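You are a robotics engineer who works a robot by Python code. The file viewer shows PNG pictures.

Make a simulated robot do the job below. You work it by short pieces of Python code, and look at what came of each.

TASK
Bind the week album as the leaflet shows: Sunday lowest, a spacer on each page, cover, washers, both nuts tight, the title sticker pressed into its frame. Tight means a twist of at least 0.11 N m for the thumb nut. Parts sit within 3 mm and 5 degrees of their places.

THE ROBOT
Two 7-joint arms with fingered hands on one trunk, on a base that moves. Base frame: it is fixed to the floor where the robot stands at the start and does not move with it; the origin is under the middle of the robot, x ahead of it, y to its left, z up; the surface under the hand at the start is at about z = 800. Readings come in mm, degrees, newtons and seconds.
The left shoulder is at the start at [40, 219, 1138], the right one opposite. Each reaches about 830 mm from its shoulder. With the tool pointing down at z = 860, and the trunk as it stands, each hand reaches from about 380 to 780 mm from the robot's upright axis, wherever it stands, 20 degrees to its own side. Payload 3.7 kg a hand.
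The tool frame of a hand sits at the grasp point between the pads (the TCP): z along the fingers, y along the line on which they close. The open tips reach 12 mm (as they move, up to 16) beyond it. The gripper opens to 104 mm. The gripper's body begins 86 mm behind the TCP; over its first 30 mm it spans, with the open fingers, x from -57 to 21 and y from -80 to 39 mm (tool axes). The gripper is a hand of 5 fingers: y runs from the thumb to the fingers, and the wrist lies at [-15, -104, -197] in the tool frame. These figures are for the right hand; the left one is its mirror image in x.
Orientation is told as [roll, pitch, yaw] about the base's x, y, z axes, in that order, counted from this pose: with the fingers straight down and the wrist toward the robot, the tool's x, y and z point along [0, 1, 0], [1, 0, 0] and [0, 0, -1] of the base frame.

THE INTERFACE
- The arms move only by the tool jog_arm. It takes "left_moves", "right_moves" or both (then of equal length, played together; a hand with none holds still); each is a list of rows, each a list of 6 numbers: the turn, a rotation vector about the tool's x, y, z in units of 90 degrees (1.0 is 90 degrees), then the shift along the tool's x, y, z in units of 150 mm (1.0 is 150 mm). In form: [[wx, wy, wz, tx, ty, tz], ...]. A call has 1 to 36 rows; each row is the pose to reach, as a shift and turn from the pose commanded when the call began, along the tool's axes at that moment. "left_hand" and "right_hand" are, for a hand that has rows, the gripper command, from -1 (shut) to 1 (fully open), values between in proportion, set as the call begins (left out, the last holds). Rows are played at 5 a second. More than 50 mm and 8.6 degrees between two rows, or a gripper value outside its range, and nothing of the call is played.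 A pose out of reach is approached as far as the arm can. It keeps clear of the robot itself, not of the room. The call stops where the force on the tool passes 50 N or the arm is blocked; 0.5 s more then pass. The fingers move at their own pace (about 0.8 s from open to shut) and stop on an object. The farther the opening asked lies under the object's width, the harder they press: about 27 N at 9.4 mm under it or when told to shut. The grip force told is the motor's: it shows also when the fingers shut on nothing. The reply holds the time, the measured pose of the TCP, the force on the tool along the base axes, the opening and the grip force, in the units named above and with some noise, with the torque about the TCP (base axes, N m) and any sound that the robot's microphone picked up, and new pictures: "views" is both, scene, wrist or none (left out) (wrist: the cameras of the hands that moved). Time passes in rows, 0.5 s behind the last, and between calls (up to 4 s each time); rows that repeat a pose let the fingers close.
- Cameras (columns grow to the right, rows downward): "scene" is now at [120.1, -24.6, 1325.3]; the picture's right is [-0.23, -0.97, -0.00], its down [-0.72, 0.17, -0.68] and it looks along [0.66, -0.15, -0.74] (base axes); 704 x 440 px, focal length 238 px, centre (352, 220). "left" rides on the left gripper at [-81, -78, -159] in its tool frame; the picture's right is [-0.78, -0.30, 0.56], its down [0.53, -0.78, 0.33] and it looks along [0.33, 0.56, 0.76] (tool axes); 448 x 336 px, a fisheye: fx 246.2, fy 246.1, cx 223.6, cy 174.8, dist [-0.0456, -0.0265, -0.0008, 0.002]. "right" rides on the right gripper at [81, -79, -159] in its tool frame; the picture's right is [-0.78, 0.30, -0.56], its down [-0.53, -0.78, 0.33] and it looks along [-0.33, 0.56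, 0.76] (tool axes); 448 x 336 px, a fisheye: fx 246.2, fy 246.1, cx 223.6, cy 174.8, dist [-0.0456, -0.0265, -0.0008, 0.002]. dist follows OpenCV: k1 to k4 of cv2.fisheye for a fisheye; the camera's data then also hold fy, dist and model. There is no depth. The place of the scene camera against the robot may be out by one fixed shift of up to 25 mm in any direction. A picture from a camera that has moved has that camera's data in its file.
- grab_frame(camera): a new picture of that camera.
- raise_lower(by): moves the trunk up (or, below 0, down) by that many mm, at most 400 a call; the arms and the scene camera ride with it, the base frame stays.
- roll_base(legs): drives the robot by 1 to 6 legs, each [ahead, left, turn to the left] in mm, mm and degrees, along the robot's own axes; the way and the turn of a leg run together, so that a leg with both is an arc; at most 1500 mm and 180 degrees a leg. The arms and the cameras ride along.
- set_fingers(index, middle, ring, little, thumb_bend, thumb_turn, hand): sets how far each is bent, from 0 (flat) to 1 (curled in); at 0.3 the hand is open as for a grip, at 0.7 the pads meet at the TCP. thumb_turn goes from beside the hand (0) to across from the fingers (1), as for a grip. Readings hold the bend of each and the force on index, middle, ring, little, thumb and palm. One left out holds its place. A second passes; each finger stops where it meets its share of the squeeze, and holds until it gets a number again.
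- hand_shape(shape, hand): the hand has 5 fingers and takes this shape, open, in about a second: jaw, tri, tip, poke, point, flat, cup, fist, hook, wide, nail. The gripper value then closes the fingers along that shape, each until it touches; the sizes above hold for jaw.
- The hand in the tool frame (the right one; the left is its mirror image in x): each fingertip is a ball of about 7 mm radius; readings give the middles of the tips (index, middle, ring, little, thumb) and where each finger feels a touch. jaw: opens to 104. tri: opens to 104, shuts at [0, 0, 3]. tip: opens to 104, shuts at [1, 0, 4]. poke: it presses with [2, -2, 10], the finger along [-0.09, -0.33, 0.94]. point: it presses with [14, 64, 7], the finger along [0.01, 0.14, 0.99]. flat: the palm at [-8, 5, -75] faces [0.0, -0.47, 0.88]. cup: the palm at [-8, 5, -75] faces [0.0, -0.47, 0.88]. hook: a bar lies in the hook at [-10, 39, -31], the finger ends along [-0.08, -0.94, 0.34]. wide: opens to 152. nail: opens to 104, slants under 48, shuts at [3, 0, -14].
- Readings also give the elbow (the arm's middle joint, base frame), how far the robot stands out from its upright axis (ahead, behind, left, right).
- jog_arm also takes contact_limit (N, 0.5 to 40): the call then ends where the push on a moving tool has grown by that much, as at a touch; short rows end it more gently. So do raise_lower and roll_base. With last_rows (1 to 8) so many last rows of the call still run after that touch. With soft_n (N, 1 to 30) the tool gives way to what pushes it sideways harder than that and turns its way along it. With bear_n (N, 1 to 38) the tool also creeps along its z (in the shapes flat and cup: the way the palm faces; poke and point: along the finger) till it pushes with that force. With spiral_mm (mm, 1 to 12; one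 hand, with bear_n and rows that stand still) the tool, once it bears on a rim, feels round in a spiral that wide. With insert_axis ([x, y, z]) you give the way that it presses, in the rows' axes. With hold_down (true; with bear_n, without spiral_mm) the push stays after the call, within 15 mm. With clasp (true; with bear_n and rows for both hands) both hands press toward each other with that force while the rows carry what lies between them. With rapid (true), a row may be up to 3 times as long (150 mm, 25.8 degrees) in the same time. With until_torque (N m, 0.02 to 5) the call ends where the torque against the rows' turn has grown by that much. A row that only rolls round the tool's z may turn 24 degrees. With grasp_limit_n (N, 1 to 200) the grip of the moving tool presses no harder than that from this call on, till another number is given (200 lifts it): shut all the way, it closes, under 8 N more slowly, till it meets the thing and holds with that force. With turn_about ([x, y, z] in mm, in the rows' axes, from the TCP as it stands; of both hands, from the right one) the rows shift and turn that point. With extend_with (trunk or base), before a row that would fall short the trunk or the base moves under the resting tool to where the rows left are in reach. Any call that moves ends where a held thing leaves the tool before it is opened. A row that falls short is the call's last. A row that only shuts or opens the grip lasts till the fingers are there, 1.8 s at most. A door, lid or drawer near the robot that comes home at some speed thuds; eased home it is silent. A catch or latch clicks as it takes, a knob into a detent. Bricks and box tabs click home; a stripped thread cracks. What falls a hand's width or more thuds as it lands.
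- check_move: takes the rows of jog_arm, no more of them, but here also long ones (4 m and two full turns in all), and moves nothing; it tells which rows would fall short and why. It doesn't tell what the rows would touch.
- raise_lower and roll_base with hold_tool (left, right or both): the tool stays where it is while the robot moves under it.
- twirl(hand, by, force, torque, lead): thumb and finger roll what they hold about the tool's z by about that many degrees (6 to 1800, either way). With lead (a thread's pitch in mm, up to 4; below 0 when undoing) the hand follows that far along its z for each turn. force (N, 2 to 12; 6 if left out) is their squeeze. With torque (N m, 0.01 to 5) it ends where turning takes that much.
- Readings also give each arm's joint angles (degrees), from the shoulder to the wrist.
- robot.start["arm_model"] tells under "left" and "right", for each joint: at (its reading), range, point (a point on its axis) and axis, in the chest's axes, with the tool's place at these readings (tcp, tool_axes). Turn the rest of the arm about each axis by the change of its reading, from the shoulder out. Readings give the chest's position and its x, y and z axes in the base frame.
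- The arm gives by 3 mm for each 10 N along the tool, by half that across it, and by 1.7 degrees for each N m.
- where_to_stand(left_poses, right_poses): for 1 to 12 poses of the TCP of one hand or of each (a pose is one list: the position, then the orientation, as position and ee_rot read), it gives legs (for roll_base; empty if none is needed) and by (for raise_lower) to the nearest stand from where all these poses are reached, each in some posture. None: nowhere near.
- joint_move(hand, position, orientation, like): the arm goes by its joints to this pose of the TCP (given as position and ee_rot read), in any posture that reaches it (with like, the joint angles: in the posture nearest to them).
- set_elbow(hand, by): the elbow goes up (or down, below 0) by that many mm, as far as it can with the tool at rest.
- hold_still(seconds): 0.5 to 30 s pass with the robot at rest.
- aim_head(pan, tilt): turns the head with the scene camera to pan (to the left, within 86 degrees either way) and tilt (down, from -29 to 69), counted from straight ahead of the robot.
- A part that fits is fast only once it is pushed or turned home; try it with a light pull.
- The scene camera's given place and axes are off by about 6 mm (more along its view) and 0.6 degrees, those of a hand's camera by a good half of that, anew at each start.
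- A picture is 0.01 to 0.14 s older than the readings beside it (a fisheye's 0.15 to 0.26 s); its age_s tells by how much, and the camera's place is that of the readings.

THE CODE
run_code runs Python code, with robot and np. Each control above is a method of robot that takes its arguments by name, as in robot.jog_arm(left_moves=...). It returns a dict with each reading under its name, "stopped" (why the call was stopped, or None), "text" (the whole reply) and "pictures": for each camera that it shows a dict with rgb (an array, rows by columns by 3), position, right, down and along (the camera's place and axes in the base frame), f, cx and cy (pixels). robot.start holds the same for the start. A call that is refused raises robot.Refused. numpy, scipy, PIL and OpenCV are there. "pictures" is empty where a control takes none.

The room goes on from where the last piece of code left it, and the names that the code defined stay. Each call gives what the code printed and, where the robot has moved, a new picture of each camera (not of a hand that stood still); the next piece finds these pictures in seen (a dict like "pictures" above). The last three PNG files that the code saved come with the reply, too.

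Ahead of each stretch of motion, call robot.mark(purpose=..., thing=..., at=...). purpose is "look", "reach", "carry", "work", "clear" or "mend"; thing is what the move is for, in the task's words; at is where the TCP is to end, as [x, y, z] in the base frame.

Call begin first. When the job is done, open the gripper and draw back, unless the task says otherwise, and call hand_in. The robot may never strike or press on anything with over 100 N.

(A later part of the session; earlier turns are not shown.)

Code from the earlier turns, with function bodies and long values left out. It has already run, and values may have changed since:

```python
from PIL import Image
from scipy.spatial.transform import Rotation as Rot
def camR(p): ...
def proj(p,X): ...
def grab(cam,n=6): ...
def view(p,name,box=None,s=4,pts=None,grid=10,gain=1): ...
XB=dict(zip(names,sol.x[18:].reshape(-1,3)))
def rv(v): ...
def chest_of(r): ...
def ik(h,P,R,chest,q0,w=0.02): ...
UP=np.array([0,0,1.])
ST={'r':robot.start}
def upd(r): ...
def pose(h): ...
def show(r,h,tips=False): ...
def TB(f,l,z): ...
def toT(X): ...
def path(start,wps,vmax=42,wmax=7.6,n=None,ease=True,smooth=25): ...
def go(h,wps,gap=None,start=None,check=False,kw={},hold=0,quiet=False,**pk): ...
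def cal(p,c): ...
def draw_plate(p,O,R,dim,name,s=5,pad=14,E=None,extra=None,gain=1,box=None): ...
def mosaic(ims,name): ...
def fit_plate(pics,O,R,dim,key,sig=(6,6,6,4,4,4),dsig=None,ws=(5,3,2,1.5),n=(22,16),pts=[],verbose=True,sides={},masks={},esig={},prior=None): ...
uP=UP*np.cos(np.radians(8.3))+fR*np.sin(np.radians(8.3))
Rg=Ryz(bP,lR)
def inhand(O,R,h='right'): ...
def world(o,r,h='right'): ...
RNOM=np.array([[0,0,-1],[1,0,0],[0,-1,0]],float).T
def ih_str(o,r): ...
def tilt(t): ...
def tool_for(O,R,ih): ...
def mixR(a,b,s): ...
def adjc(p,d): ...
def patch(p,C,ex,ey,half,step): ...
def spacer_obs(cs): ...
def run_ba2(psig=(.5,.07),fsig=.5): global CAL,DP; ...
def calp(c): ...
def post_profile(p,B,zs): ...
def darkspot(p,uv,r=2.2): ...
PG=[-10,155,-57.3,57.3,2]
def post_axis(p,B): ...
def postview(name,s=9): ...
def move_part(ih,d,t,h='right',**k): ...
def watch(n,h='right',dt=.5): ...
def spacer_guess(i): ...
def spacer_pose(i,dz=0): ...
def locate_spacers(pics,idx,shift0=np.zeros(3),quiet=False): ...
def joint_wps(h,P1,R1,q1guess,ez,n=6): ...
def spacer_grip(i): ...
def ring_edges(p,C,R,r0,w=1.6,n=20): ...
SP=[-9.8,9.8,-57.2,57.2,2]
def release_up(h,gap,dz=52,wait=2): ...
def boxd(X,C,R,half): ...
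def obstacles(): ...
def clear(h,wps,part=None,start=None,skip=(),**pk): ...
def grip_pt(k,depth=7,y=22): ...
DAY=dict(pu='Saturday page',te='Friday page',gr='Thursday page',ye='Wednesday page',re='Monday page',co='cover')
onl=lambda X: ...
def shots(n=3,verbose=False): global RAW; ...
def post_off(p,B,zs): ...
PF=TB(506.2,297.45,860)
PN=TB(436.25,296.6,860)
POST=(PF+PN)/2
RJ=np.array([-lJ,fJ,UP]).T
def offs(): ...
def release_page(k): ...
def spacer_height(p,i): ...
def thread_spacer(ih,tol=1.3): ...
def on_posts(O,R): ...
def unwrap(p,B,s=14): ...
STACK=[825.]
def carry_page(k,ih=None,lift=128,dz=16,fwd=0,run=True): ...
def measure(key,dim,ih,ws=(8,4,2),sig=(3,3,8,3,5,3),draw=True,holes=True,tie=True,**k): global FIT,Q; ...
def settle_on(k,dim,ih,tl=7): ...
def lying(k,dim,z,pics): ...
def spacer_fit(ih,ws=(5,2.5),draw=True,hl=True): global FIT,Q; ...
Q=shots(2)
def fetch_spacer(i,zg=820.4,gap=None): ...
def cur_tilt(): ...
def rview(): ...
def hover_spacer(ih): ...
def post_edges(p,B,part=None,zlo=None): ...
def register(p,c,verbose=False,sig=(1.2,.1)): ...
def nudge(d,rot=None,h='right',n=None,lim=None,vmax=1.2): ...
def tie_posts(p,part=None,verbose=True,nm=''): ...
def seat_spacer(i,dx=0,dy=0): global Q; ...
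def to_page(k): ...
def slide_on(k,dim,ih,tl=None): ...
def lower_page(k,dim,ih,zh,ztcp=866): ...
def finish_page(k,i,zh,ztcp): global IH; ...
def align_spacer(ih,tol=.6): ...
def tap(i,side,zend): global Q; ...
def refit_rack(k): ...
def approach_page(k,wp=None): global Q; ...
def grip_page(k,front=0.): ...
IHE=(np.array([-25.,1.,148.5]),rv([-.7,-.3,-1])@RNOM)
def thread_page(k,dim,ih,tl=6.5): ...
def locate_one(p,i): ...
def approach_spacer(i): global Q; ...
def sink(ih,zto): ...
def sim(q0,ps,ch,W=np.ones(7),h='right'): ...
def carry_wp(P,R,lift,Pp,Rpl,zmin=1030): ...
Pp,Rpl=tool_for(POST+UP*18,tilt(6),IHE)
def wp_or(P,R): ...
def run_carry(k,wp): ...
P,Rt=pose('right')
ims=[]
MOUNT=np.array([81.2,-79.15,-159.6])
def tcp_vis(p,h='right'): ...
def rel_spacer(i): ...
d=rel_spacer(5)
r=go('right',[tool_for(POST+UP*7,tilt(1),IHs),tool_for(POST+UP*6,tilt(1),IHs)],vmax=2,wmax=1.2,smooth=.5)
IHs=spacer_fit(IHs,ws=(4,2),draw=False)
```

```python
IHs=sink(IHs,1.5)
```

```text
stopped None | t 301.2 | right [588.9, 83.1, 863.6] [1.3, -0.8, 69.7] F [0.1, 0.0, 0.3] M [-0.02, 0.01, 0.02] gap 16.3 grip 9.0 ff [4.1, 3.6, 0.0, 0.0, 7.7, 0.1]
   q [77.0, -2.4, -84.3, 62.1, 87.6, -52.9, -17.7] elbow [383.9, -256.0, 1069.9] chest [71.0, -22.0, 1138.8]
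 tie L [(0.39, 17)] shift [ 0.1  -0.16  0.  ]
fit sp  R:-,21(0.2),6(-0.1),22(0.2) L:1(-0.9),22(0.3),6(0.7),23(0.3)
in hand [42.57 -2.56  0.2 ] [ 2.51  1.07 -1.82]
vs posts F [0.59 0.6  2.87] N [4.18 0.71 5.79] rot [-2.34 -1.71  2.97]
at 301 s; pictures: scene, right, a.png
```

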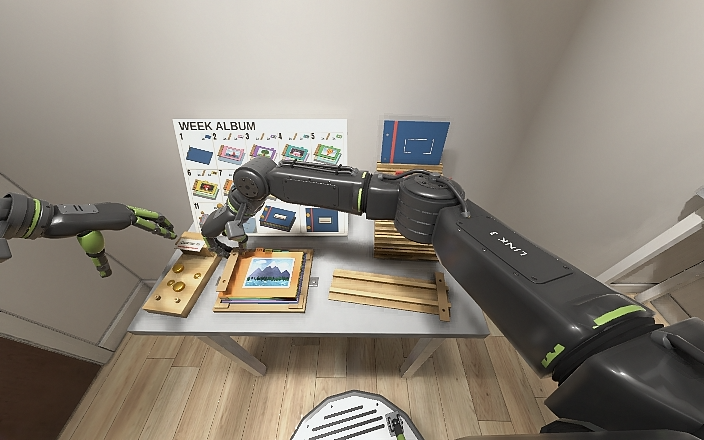

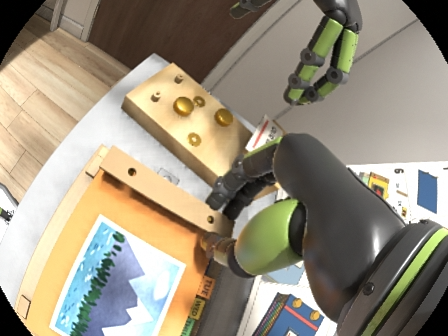

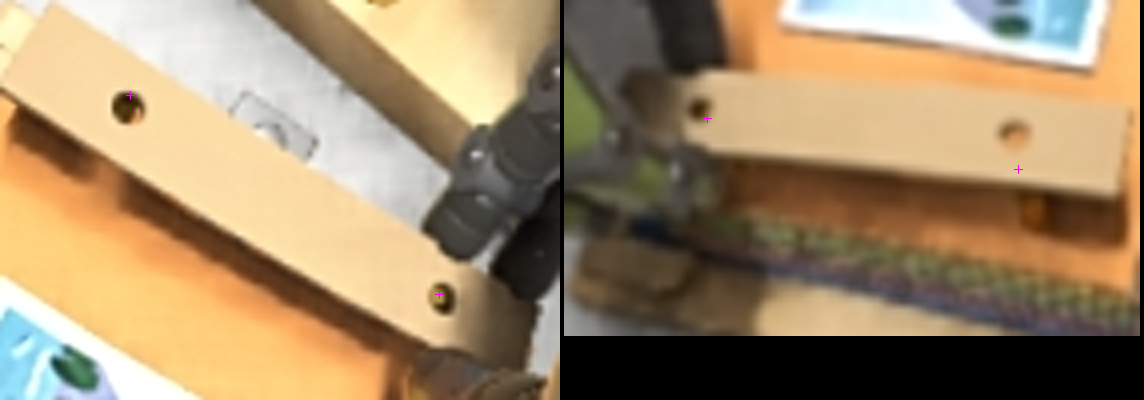

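```python
r=upd(robot.jog_arm(right_moves=[[0]*6]*3,right_hand=-1,grasp_limit_n=6)); show(r,'right',True)
IHs=spacer_fit(IHs,ws=(5,3,2),draw=False); mosaic([rview(),postview(None,6)],'a.png')
```

```text
stopped None | t 302.0 | right [589.2, 83.1, 863.8] [1.3, -0.8, 69.7] F [0.3, -0.5, 0.0] M [0.0, -0.03, 0.01] gap 15.7 grip 6.5 ff [3.0, 2.8, 0.0, 0.1, 5.7, 0.1]
   q [77.0, -2.4, -84.3, 62.0, 87.6, -52.9, -17.7] elbow [383.9, -256.0, 1069.9] chest [71.0, -21.9, 1138.8]
   tips [[8.8, 14.7, 3.7], [-7.8, 14.7, 3.8], [-25.3, -3.2, -66.6], [-36.7, -4.3, -70.7], [-0.2, -15.5, 3.4]] bend [0.64, 0.64, 1.0, 1.0, 0.64, 1.0]
fit sp  R:-,22(0.3),6(-0.2),22(0.1) L:-,22(0.4),6(0.7),22(0.2)
in hand [43.19 -2.34  1.93] [ 1.24  0.55 -0.3 ]
vs posts F [1.17 0.26 1.69] N [2.91 0.27 3.95] rot [-1.85 -0.45  1.43]
at 302 s; pictures: scene, a.png
```

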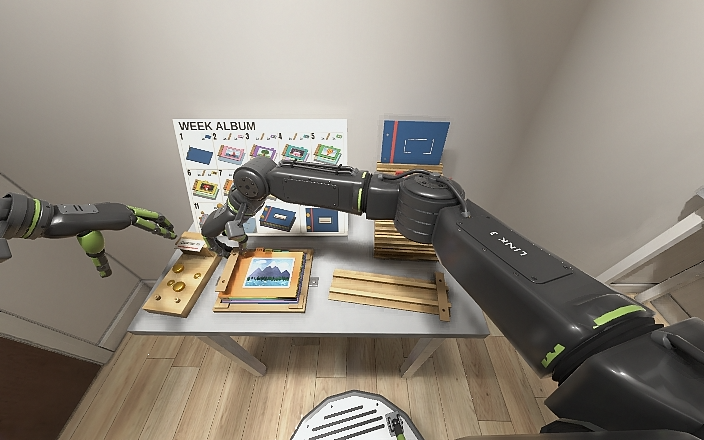

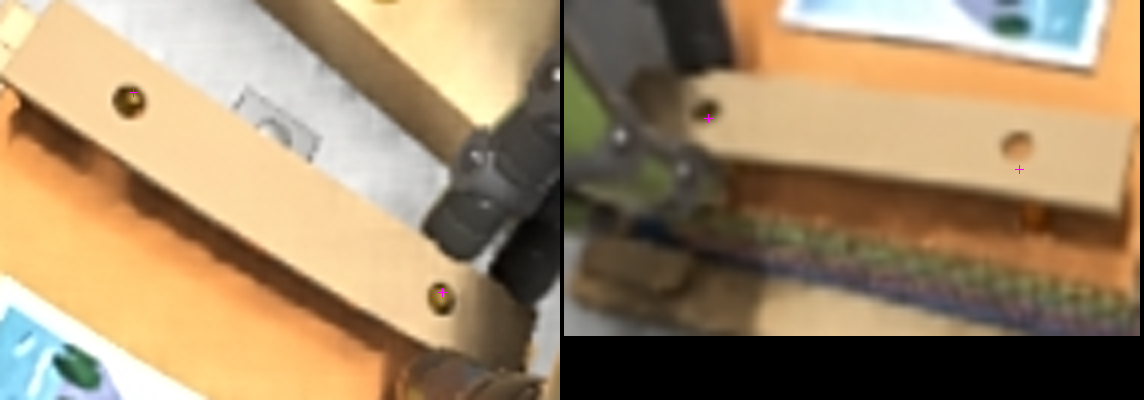

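```python
r=go('right',[tool_for(POST+UP*2.9-RJ[:,0]*.2,RJ@rv([-1.6,-.4,-.2]),IHs),tool_for(POST-UP*1.5-RJ[:,0]*.1,RJ@rv([0,-.4,-.1]),IHs)],vmax=1.2,wmax=.6,smooth=.3); print(r['right_fingertips'])
IHs=spacer_fit(IHs,ws=(4,2),draw=False,hl=False); mosaic([rview(),postview(None,6)],'a.png')
```

```text
stopped None | t 303.7 | right [590.9, 83.7, 860.7] [-0.3, -1.2, 68.2] F [-0.1, 0.2, 0.4] M [-0.03, 0.0, 0.0] gap 15.7 grip 6.1 ff [2.7, 2.5, 0.0, 0.1, 5.3, 0.0]
   q [77.2, -1.9, -85.6, 64.1, 84.5, -51.1, -13.7] elbow [387.4, -260.7, 1067.2] chest [70.9, -21.9, 1138.8]
[[8.8, 14.7, 3.7], [-8.4, 14.8, 4.5], [-25.3, -3.2, -66.6], [-36.7, -4.3, -70.7], [-0.2, -15.5, 3.4]]
fit sp  R:-,21(0.1),6(-0.3),22(0.2) L:2(-0.8),21(0.2),6(0.7),21(0.3)
in hand [44.18 -1.67  1.93] [ 3.05  0.05 -0.12]
vs posts F [-0.8   0.65 -1.34] N [-1.14  0.6  -1.65] rot [ 0.24 -1.85 -0.29]
at 304 s; pictures: scene, a.png
```

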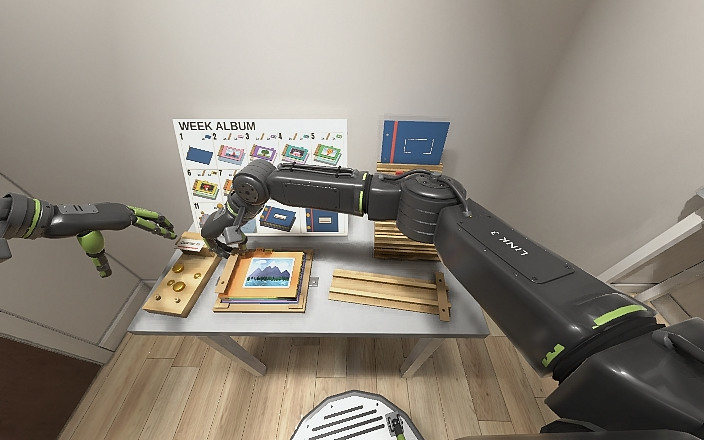

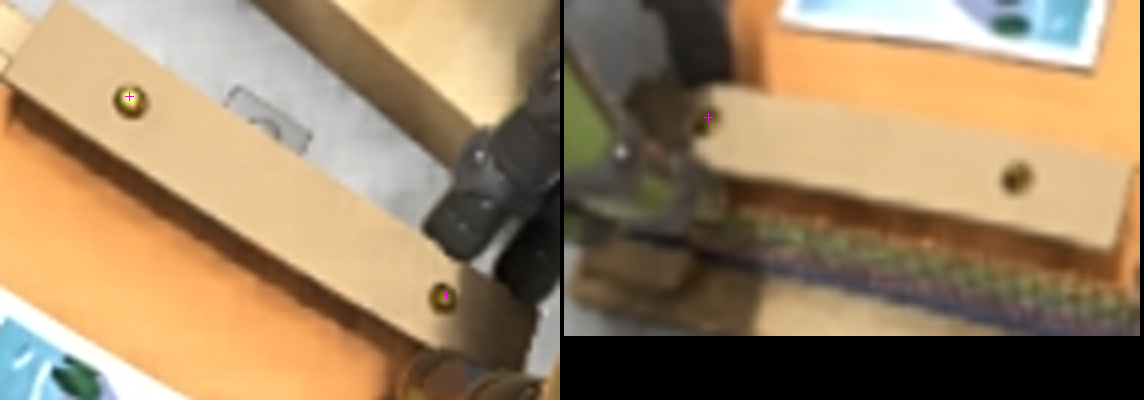

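```python
r=nudge([[.9,-.6,-.3]])
z=seat_spacer(5)
```

```text
stopped None | t 304.5 | right [587.9, 82.7, 861.1] [-0.3, -1.2, 68.2] F [1.0, -0.7, 0.1] M [-0.01, 0.0, 0.02] gap 15.7 grip 5.7 ff [2.7, 2.5, 0.0, 0.1, 5.3, 0.0]
   q [77.2, -1.7, -85.7, 64.7, 84.3, -51.0, -13.4] elbow [385.0, -263.7, 1068.8] chest [71.0, -22.0, 1138.8]
stopped None | t 305.7 | right [588.2, 83.8, 854.5] [-0.2, -1.2, 68.2] F [-0.6, -0.1, 1.0] M [-0.02, -0.01, -0.01] gap 15.7 grip 5.6 ff [2.6, 2.6, 0.0, 0.0, 6.2, 0.0]
   q [76.5, -1.9, -85.8, 64.0, 84.1, -50.6, -13.8] elbow [385.0, -260.2, 1066.3] chest [70.9, -22.0, 1138.8]
[[9.6, 9.9, 4.0], [-9.0, 9.9, 3.8], None, None, [0.1, -10.4, 4.9]]
stopped None | t 307.8 | right [587.0, 83.0, 882.0] [-0.3, -1.2, 68.2] F [-0.1, -0.9, 0.5] M [-0.01, -0.01, 0.01] gap 27.4 grip 0.1 ff [0.1, 0.0, 0.1, 0.0, 0.0, 0.0]
   q [79.0, -1.4, -84.3, 66.1, 84.5, -53.1, -12.0] elbow [388.6, -263.1, 1081.6] chest [71.0, -21.9, 1138.8]
lying sp z 846.2 xy [-0.71 -1.02] rot [ 0.13  4.73 -0.29]
at 308 s; pictures: scene, right, a.png
```

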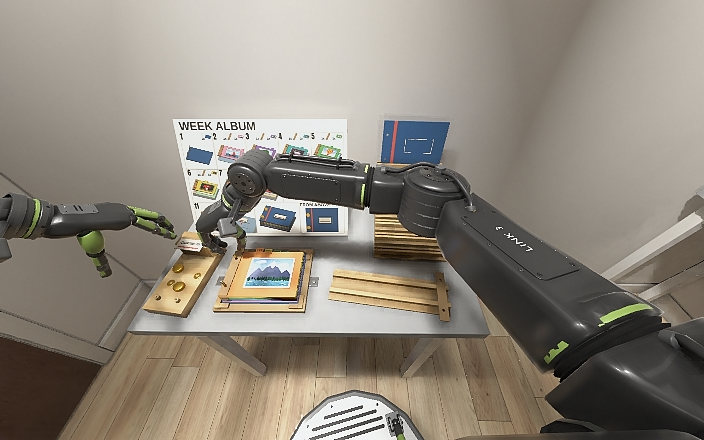

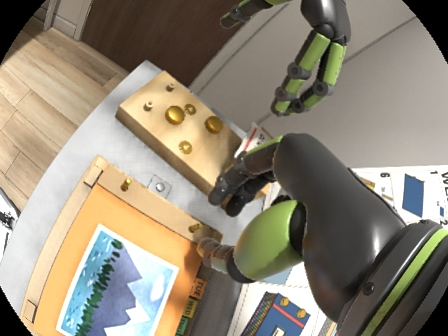

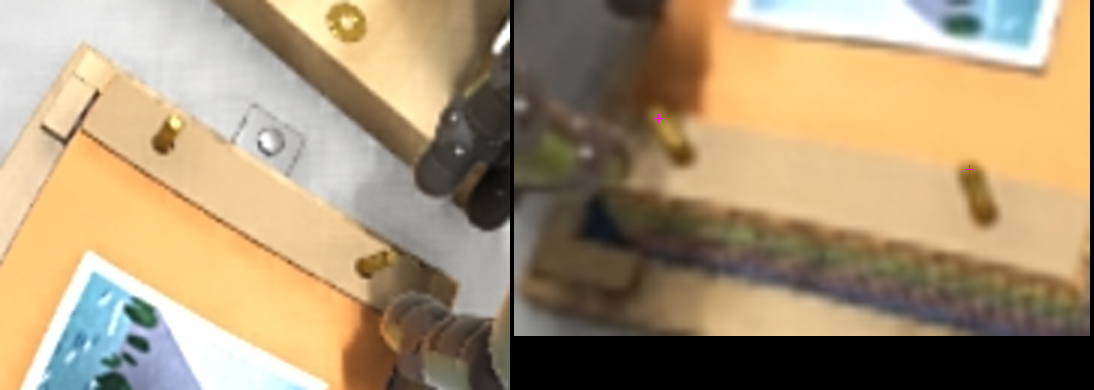

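```python
STACK[0]=843.8
wp=to_page('re'); clear('right',wp,smooth=14); dm=approach_page('re',wp); a=np.array(Image.open('a.png'))
Q['L']=register(cal(grab('left',2),'L'),'L')
mosaic([a,draw_plate(Q['L'],np.r_[POST[:2],843.8],RJ,SP,None,s=6,box=[262,90,365,140])],'a.png')
def wp_re(P,R): return [(P+uP*50,R),(TB(645,-150,1040),mixR(R,Rpl,.35)),(TB(560,0,1005),mixR(R,Rpl,.8)),(TB(497,115,930),Rpl),(Pp+UP*10,Rpl),(Pp,Rpl)]
ch=chest_of(ST['r']); G=grip_pt('re',8); q0=ik('right',G,Rg,ch,np.array(ST['r']['right_joint angles']))[0]
wp=wp_re(G,Rg); o=sim(q0,path((G,Rg),wp,vmax=34,smooth=14),ch); print(o[-1][0].round(),[int(x[1][2]) for x in o[::2]])
clear('right',wp[1:],start=wp[0],part=(IHE,PG),skip=('re',),vmax=34,smooth=14)
```

```text
21 rows; clearance (mm,row,point): {'posts': (18.8, 0, 0), 're': (11.9, 20, 0)}
stopped None | t 313.9 | right [526.1, -465.5, 931.0] [89.9, 8.3, -24.8] F [0.3, -0.2, -0.2] M [0.04, -0.02, 0.01] gap 11.6 grip 0.0 ff [0.1, 0.1, 0.0, 0.0, 0.0, 0.0]
   q [2.9, 51.6, 3.2, 81.1, 134.2, -45.8, 11.3] elbow [71.8, -496.8, 946.1] chest [68.5, -24.1, 1139.6]
fit re  R:18(0.1),5(0.0),-,15(-0.0) S:18(-0.9),15(-0.2),-,15(-0.1)
page moved (x right,y up,z front) [0.43 0.01 0.01] to go (tool) [-2.39 -1.93 23.05]
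[ 46.  35. -60. 110.  71. -56. 163.] [948, 998, 1065, 1079, 1065, 1047, 1025, 1000, 974, 962]
17 rows; clearance (mm,row,point): {'posts': (15.5, 16, 39)}
at 314 s; pictures: scene, right, a.png
```

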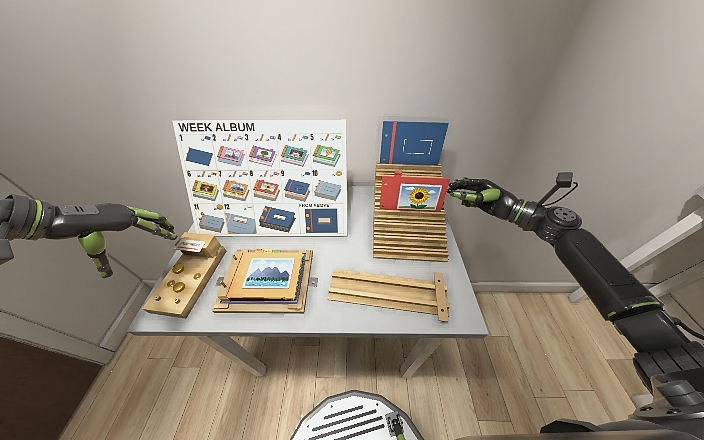

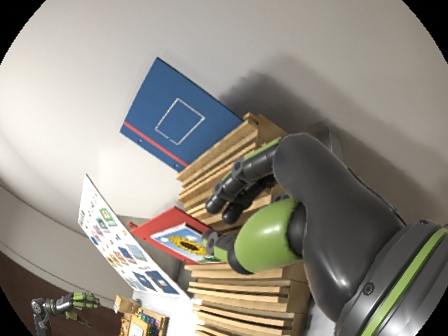

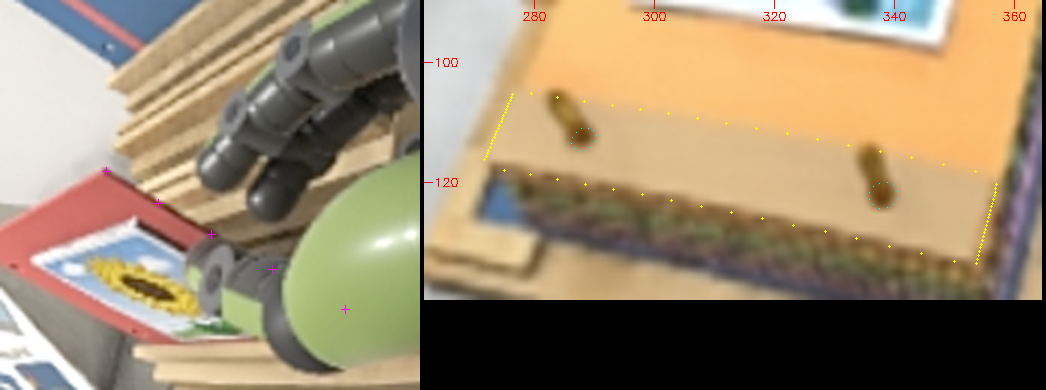

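```python
if grip_page('re'):
    run_carry('re',wp_re(*pose('right')))
    IH=measure('re',PG,IHE,ws=(12,6,3,2),draw=False); F,N=offs()
    if min(F[2],N[2])>6 and np.abs(F[:2]).max()<9: IH=thread_page('re',PG,IH)
    else: postview('a.png',6)
```

```text
stopped None | t 315.5 | right [532.8, -440.8, 927.1] [89.9, 8.3, -24.7] F [0.4, 0.8, 0.2] M [0.01, 0.0, 0.01] gap 11.6 grip 0.0 ff [0.1, 0.0, 0.1, 0.2, 0.0, 0.0]
   q [3.3, 51.0, 0.5, 84.2, 133.2, -41.8, 12.3] elbow [72.9, -495.2, 944.4] chest [68.6, -24.0, 1139.2]
None
left to go [ 2.05  1.74 -1.2 ]
stopped None | t 317.2 | right [532.8, -441.1, 927.2] [89.9, 8.3, -24.8] F [0.0, 0.2, 0.6] M [0.03, 0.03, -0.03] gap 0.0 grip 12.0 ff [5.9, 5.0, 0.0, 0.1, 11.1, 0.0]
   q [3.3, 51.0, 0.5, 84.2, 133.2, -41.7, 12.3] elbow [73.1, -496.9, 942.4] chest [68.6, -24.0, 1139.2]
   tips [[8.4, 6.1, 3.8], [-7.8, 7.1, 4.6], [-24.7, -7.4, -63.4], [-36.4, -7.3, -68.4], [-0.4, -4.7, 3.3]] bend [0.7, 0.7, 1.0, 1.0, 0.7, 1.0]
[[8.1, 2.8, 3.2], [-9.3, 1.5, 3.7], None, None, [0.9, -0.1, 3.2]]
stopped None | t 321.9 | right [521.0, -49.0, 893.9] [-7.3, 84.5, -119.5] F [-0.4, -0.4, -0.2] M [0.0, 0.01, 0.03] gap 0.0 grip 11.9 ff [6.0, 5.4, 0.0, 0.1, 11.3, 0.0]
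   q [47.1, 35.0, -60.1, 110.5, 70.6, -56.4, 164.4] elbow [254.9, -442.8, 963.6] chest [69.9, -22.8, 1139.9]
[[8.6, 5.6, 4.7], [-8.0, 7.6, 3.4], [-24.9, -4.2, -65.2], [-36.9, -5.4, -70.2], [-1.1, -6.1, 3.0]]
fit re  R:11(0.1),4(1.8),9(-0.0),16(-0.1) L:19(0.2),12(0.4),7(0.0),11(0.2) S:19(-0.1),11(-0.1),20(0.2),16(0.4)
in hand: origin [-23.    8.8 146.7] rot [-3.62 -0.47 -3.07] edge mid [-22.   -1.1  -8. ] hole res [array([ 0.16, -0.01]), array([-0.05, -0.04])]
vs posts F [ 1.23  6.99 12.91] N [ 1.26  7.   10.12] rot [ 2.28 -9.09 -0.16]
stopped None | t 323.3 | right [514.4, -46.6, 882.4] [-48.7, 85.9, -160.6] F [1.0, -0.7, -0.2] M [-0.01, 0.01, -0.01] gap 0.0 grip 12.0 ff [6.0, 5.4, 0.0, 0.0, 11.2, 0.1]
   q [43.8, 35.5, -59.7, 109.6, 72.7, -53.0, 161.8] elbow [243.6, -443.3, 950.4] chest [69.8, -22.8, 1139.9]
fit re  R:15(0.1),3(0.9),6(0.0),16(-0.1) L:19(0.0),13(0.2),5(0.1),7(0.3) S:20(0.4),12(-0.6),19(-0.1),16(1.0)
in hand: origin [-21.2   9.9 147.1] rot [-4.19 -0.12 -3.13] edge mid [-21.1  -1.4  -7.5] hole res [array([ 0.11, -0.11]), array([0.03, 0.06])]
vs posts F [0.41 0.57 6.76] N [0.18 0.52 6.73] rot [ 0.02 -6.89 -0.19]
stopped None | t 325.4 | right [514.7, -46.3, 872.0] [-48.6, 85.7, -160.1] F [0.2, 0.9, 0.7] M [-0.03, 0.01, -0.02] gap 0.0 grip 12.4 ff [6.0, 6.0, 0.0, 0.0, 11.3, 0.1]
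   q [43.1, 35.1, -60.1, 108.5, 72.7, -52.3, 160.3] elbow [241.1, -444.8, 948.6] chest [69.7, -22.8, 1139.9]
fit re  R:17(-0.0),4(-0.0),7(-0.0),14(-0.0) L:20(-0.0),12(-1.1),11(-1.6),14(-0.4) S:20(-0.1),12(-1.2),5(0.0),16(1.1)
in hand: origin [-21.4  10.9 150.2] rot [-4.25 -0.12 -2.31] edge mid [-21.3  -0.6  -4.4] hole res []
vs posts F [-3.09 -0.57 -5.66] N [-2.92 -0.61 -4.52] rot [-0.93 -7.08  0.2 ]
at 325 s; pictures: scene, right, a.png
```

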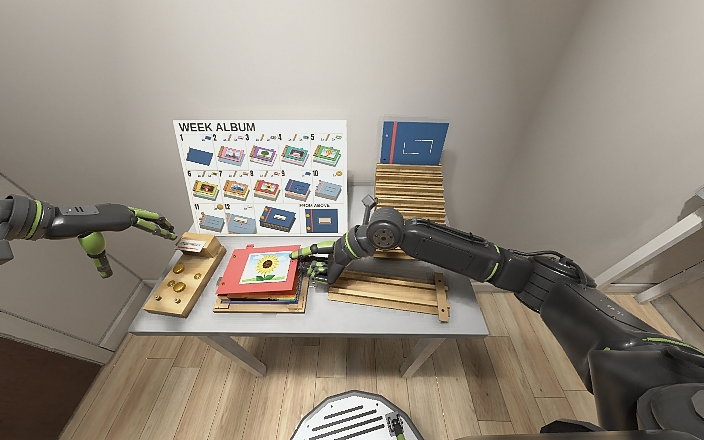

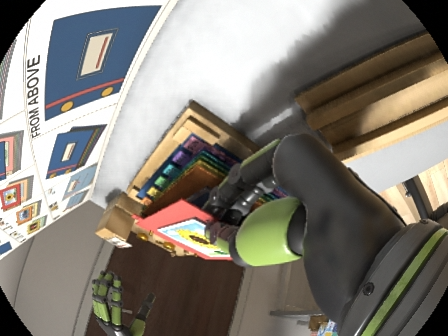

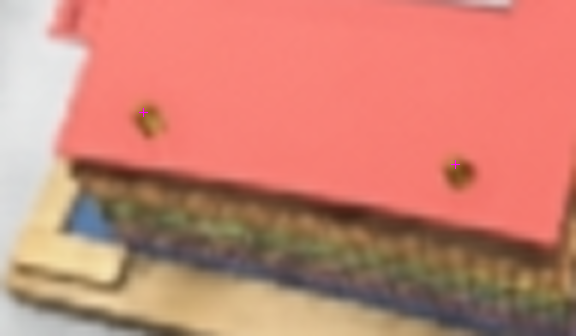

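```python
import inspect
np.set_printoptions(precision=2,suppress=True)
IH=(np.array([-21.2,9.9,147.1]), rv([-4.19,-.12,-3.13])@RNOM)
Q=shots()
O,R=world(*IH); FIT=(O,R,PG,None); print(offs(), cur_tilt(), np.degrees(Rot.from_matrix(RJ.T@R).as_rotvec()), pose('right')[0])
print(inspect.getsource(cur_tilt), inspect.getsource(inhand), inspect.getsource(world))
for t in (6,7,8,9,10,11,12): print(t,tool_for(POST+UP*-11.5,tilt(t),IH)[0])
mosaic([draw_plate(Q['L'],O,R,PG,None,s=4,extra=[PF,PN]),draw_plate(Q['R'],O,R,PG,None,s=3,extra=[PF,PN])],'a.png')
Image.fromarray(Q['S']['rgb']).resize((1408,880),Image.BICUBIC).save('b.png')
```

```text
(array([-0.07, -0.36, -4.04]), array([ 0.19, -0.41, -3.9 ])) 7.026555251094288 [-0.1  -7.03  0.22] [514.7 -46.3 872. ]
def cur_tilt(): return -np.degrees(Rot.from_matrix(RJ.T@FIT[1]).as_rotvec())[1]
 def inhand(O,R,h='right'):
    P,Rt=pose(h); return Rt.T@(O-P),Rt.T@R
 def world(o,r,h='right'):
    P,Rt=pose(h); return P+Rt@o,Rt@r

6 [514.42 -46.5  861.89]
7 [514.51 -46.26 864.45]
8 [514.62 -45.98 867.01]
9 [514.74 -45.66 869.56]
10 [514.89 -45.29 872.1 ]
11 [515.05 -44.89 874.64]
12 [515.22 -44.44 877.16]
at 325 s; pictures: a.png, b.png
```

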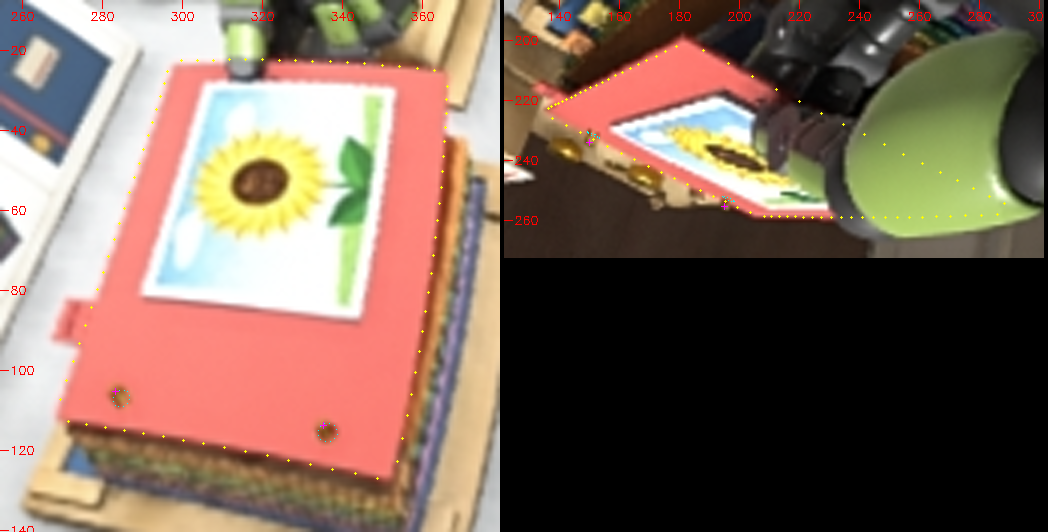

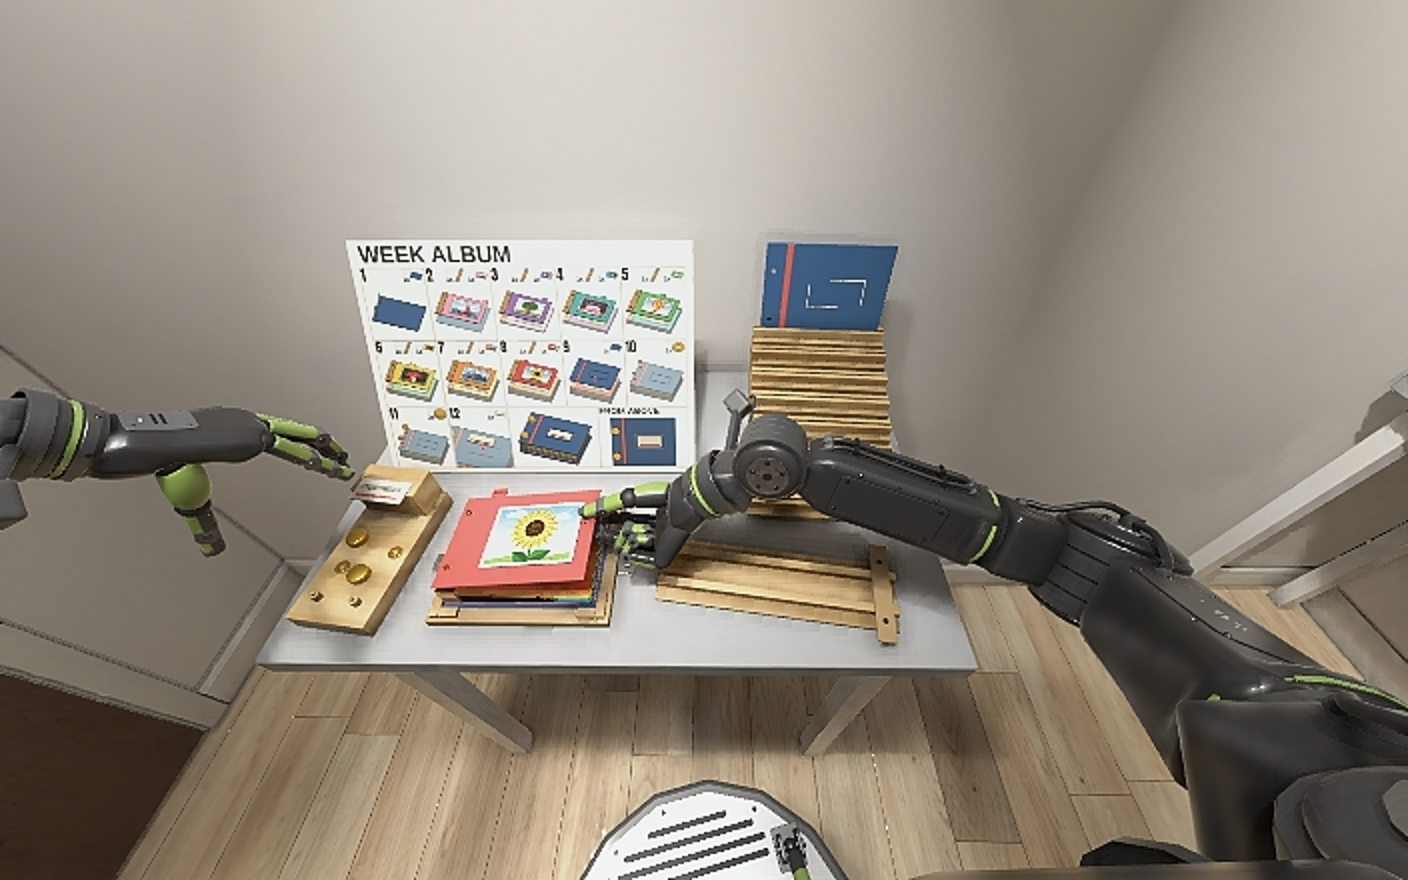

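```python
T_=tool_for(POST+UP*-11.5+RJ[:,0]*.3,tilt(10.8),IH)
robot.mark(purpose='carry',thing=DAY['re'],at=[float(x) for x in T_[0]])
r=go('right',[T_],vmax=4.5,wmax=1.4,kw=dict(contact_limit=5))
Q=shots(); O,R=world(*IH); FIT=(O,R,PG,None); print(offs())
mosaic([draw_plate(Q['L'],O,R,PG,None,s=4,extra=[PF,PN]),draw_plate(Q['R'],O,R,PG,None,s=3,extra=[PF,PN])],'a.png')
```

```text
stopped None | t 326.8 | right [515.6, -46.1, 873.7] [-23.8, 82.9, -135.9] F [-0.6, 0.7, 0.1] M [-0.01, 0.04, 0.02] gap 0.0 grip 11.9 ff [6.1, 5.2, 0.0, 0.0, 11.3, 0.1]
   q [45.6, 34.2, -60.9, 109.2, 70.4, -56.6, 164.5] elbow [253.7, -437.7, 953.5] chest [69.9, -22.6, 1139.9]
(array([  0.85,   1.77, -11.57]), array([  0.52,   1.72, -11.83]))
at 327 s; pictures: scene, right, a.png
```

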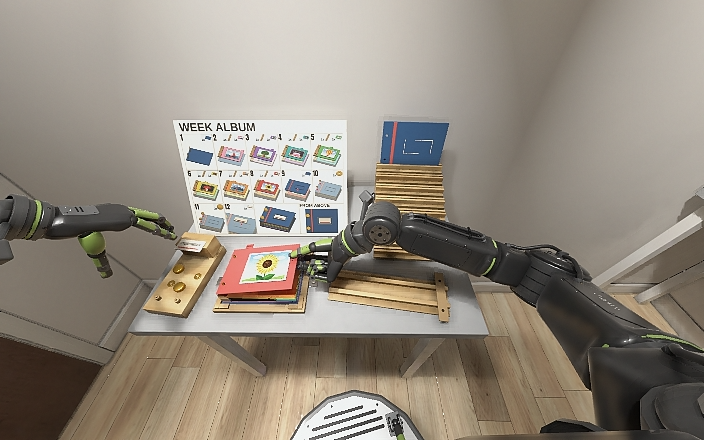

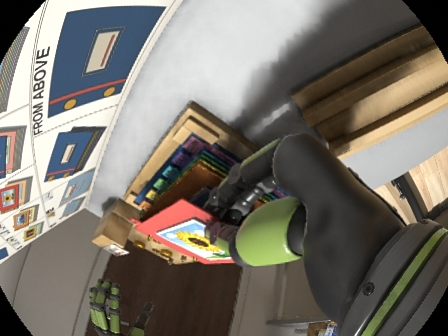

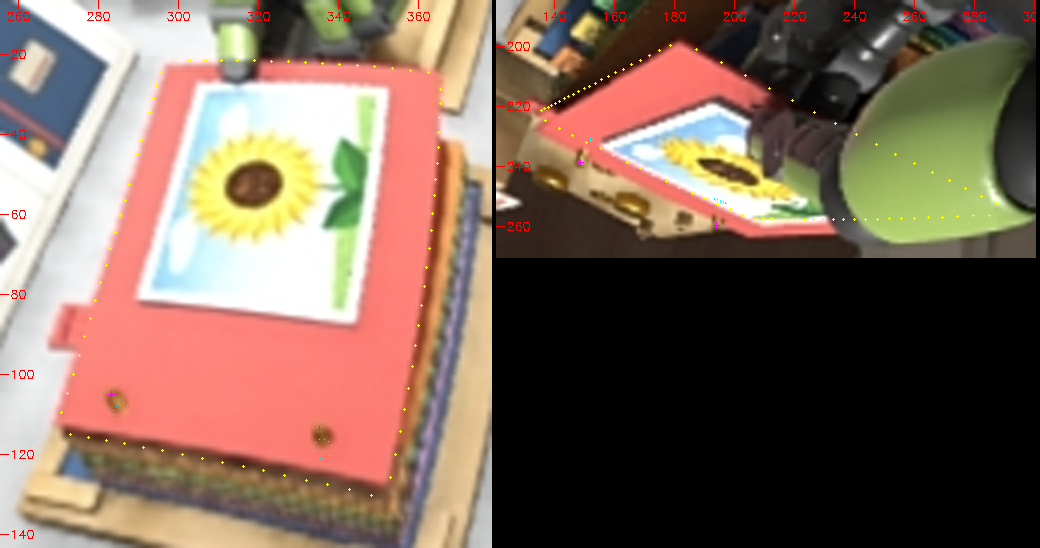

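```python
print(PG)
O0,R0=POST+UP*-5,tilt(7)
O,R,dim,E=fit_plate(dict(R=Q['R'],L=Q['L']),O0,R0,PG,'re',sig=(1,1,5,3,3,1),ws=(4,2,1.5),prior=on_posts)
FIT=(O,R,dim,E); print(offs(),np.degrees(Rot.from_matrix(RJ.T@R).as_rotvec()), ih_str(*inhand(O,R)))
mosaic([draw_plate(Q['L'],O,R,PG,None,s=5,E=E['L'],extra=[PF,PN]),draw_plate(Q['R'],O,R,PG,None,s=5,E=E['R'],extra=[PF,PN])],'a.png')
c=proj(Q['L'],POST)[0]; view(Q['L'],'b.png',(c[0]-48,c[1]-22,c[0]+48,c[1]+34),12,grid=0);
```

```text
[-10, 155, -57.3, 57.3, 2]
fit re  R:17(-0.0),4(0.3),10(0.1),16(-0.1) L:20(0.1),14(0.0),6(-0.1),11(-1.7)
(array([-1.32, -0.22, -5.76]), array([-1.39, -0.25, -4.24])) [-1.25 -8.46  0.04] in hand: origin [-23.5   3.1 148.4] rot [-1.98 -0.58 -1.7 ] edge mid [-22.   -2.3  -6.5]
at 327 s; pictures: a.png, b.png
```

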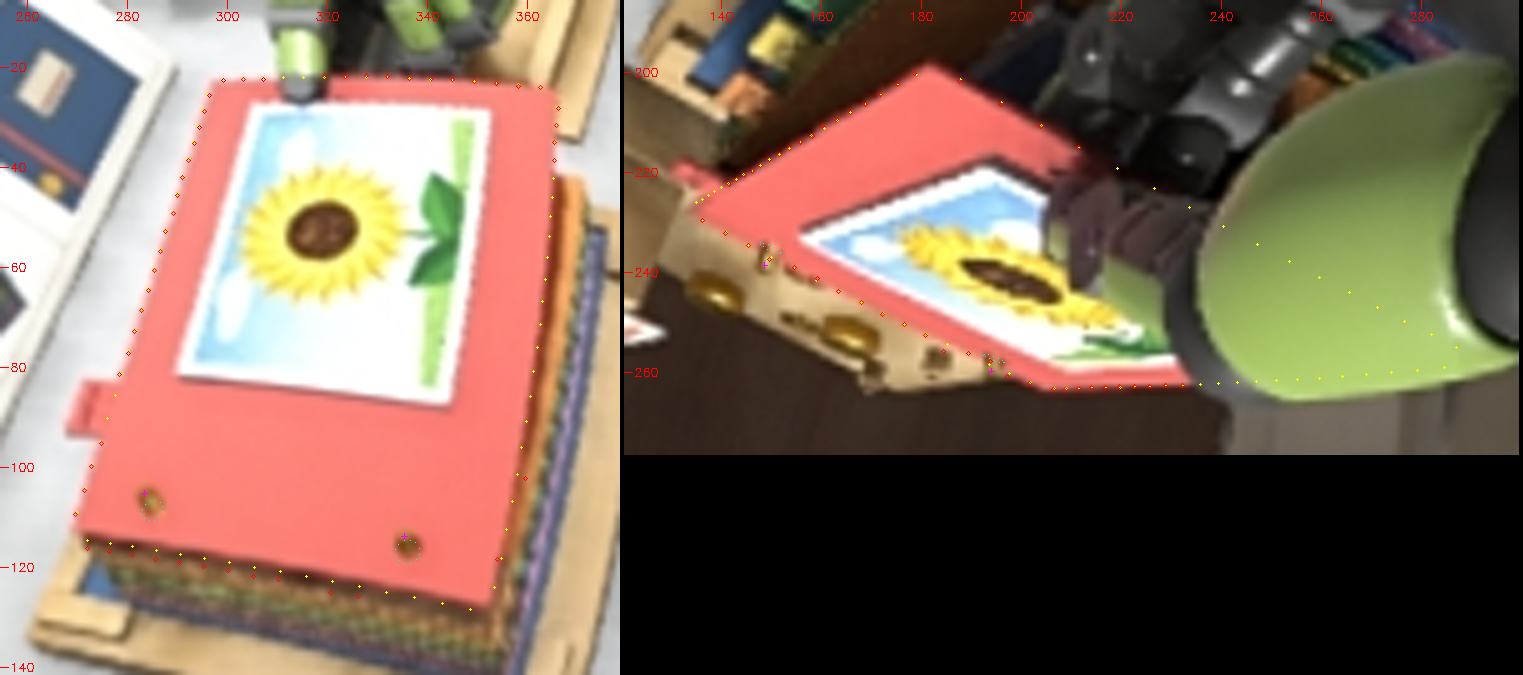

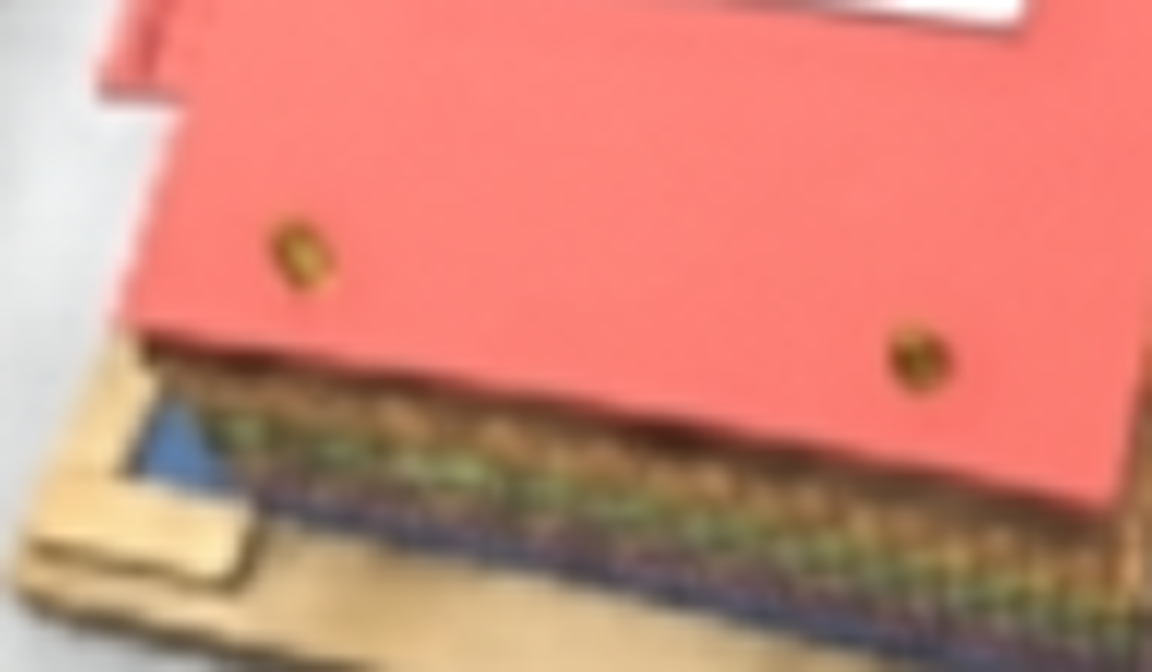

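```python
r=release_page('re')
Q=shots(); 
mosaic([draw_plate(Q['L'],np.r_[POST[:2],846.0],RJ,PG,None,s=5,extra=[PF,PN]),draw_plate(Q['R'],np.r_[POST[:2],846.0],RJ,PG,None,s=4,extra=[PF,PN])],'a.png')
```

```text
stopped None | t 328.7 | right [507.1, -69.6, 877.4] [-23.9, 82.9, -136.1] F [-0.2, 0.2, 0.3] M [0.0, 0.0, 0.0] gap 15.0 grip 0.0 ff [0.0, 0.1, 0.0, 0.0, 0.0, 0.0]
   q [45.4, 39.1, -60.6, 111.9, 73.6, -55.4, 162.8] elbow [234.1, -459.1, 966.2] chest [69.7, -23.0, 1139.5]
at 329 s; pictures: scene, right, a.png
```

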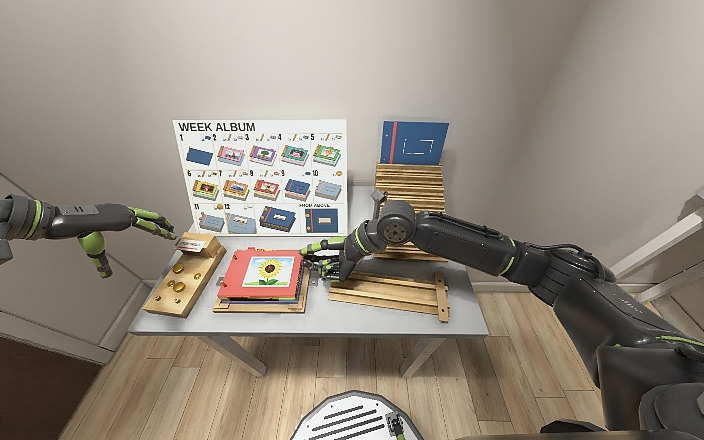

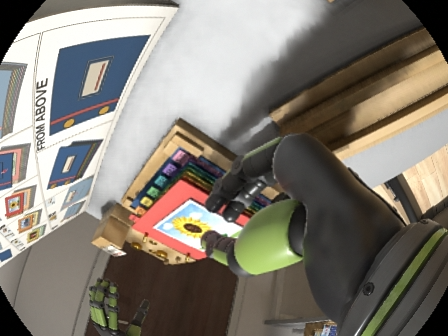

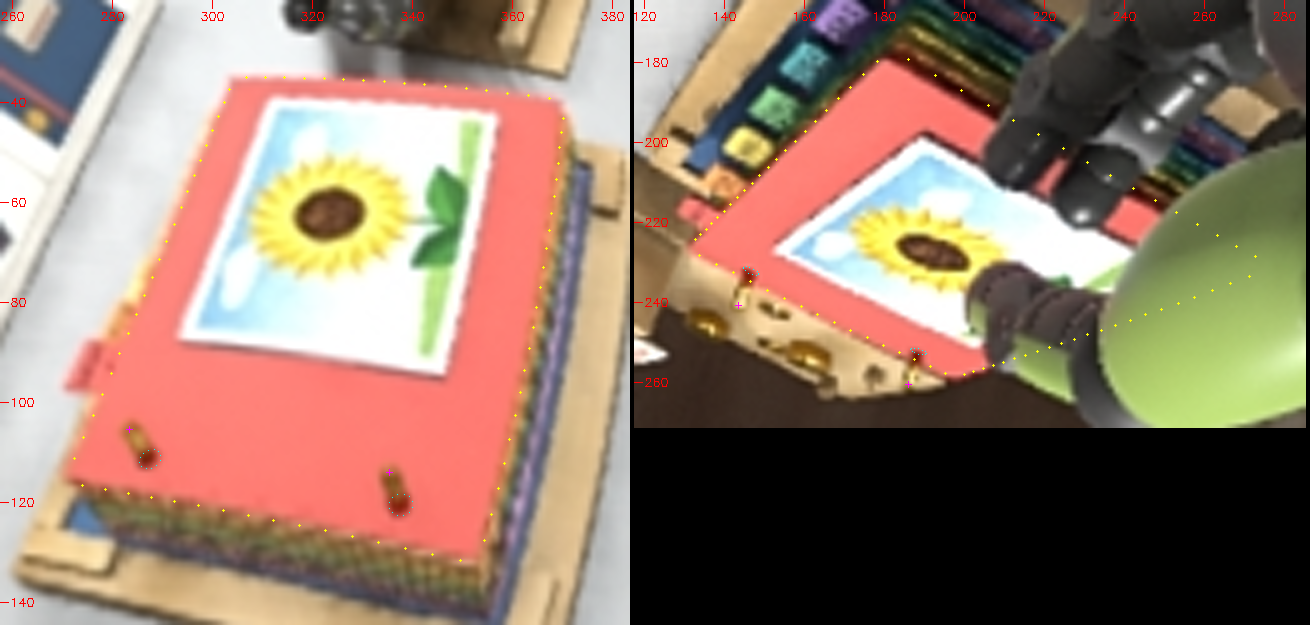

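```python
STACK[0]=846.0
a=approach_spacer(6)
mosaic([a,draw_plate(Q['L'],np.r_[POST[:2],846.0],RJ,PG,None,s=4,extra=[PF,PN])],'a.png')
d=rel_spacer(6)
```

```text
25 rows; clearance (mm,row,point): {'sprack': (8.4, 24, 0)}
stopped None | t 334.9 | right [373.7, -347.3, 835.5] [0.0, -0.1, 60.3] F [1.4, 0.2, 0.7] M [0.02, -0.01, 0.0] gap 25.8 grip 0.0 ff [0.0, 0.0, 0.0, 0.0, 0.1, 0.0]
   q [34.1, 82.8, -52.4, 119.8, 101.4, -47.7, -44.6] elbow [73.7, -563.0, 1102.0] chest [70.1, -24.9, 1138.9]
[[8.6, 19.0, 4.2], [-9.7, 20.1, 3.4], [-24.9, -7.2, -55.4], [-36.1, -7.9, -61.7], [-1.0, -19.0, 2.7]]
spacer 6 hole pitch 70.2 moved [ 2.52 -2.33  0.  ] [ 2.57 -2.14  0.  ]
to go (tool) [-1.62 -1.96 15.1 ]
vision TCP - reading [-2.88  0.31 -1.11]
spacer 6 hole pitch 70.5 moved [-0.32  1.05  0.  ] [-0.7   1.06  0.  ]
to go [-3.87 -0.88 15.1 ]
at 335 s; pictures: scene, right, a.png
```

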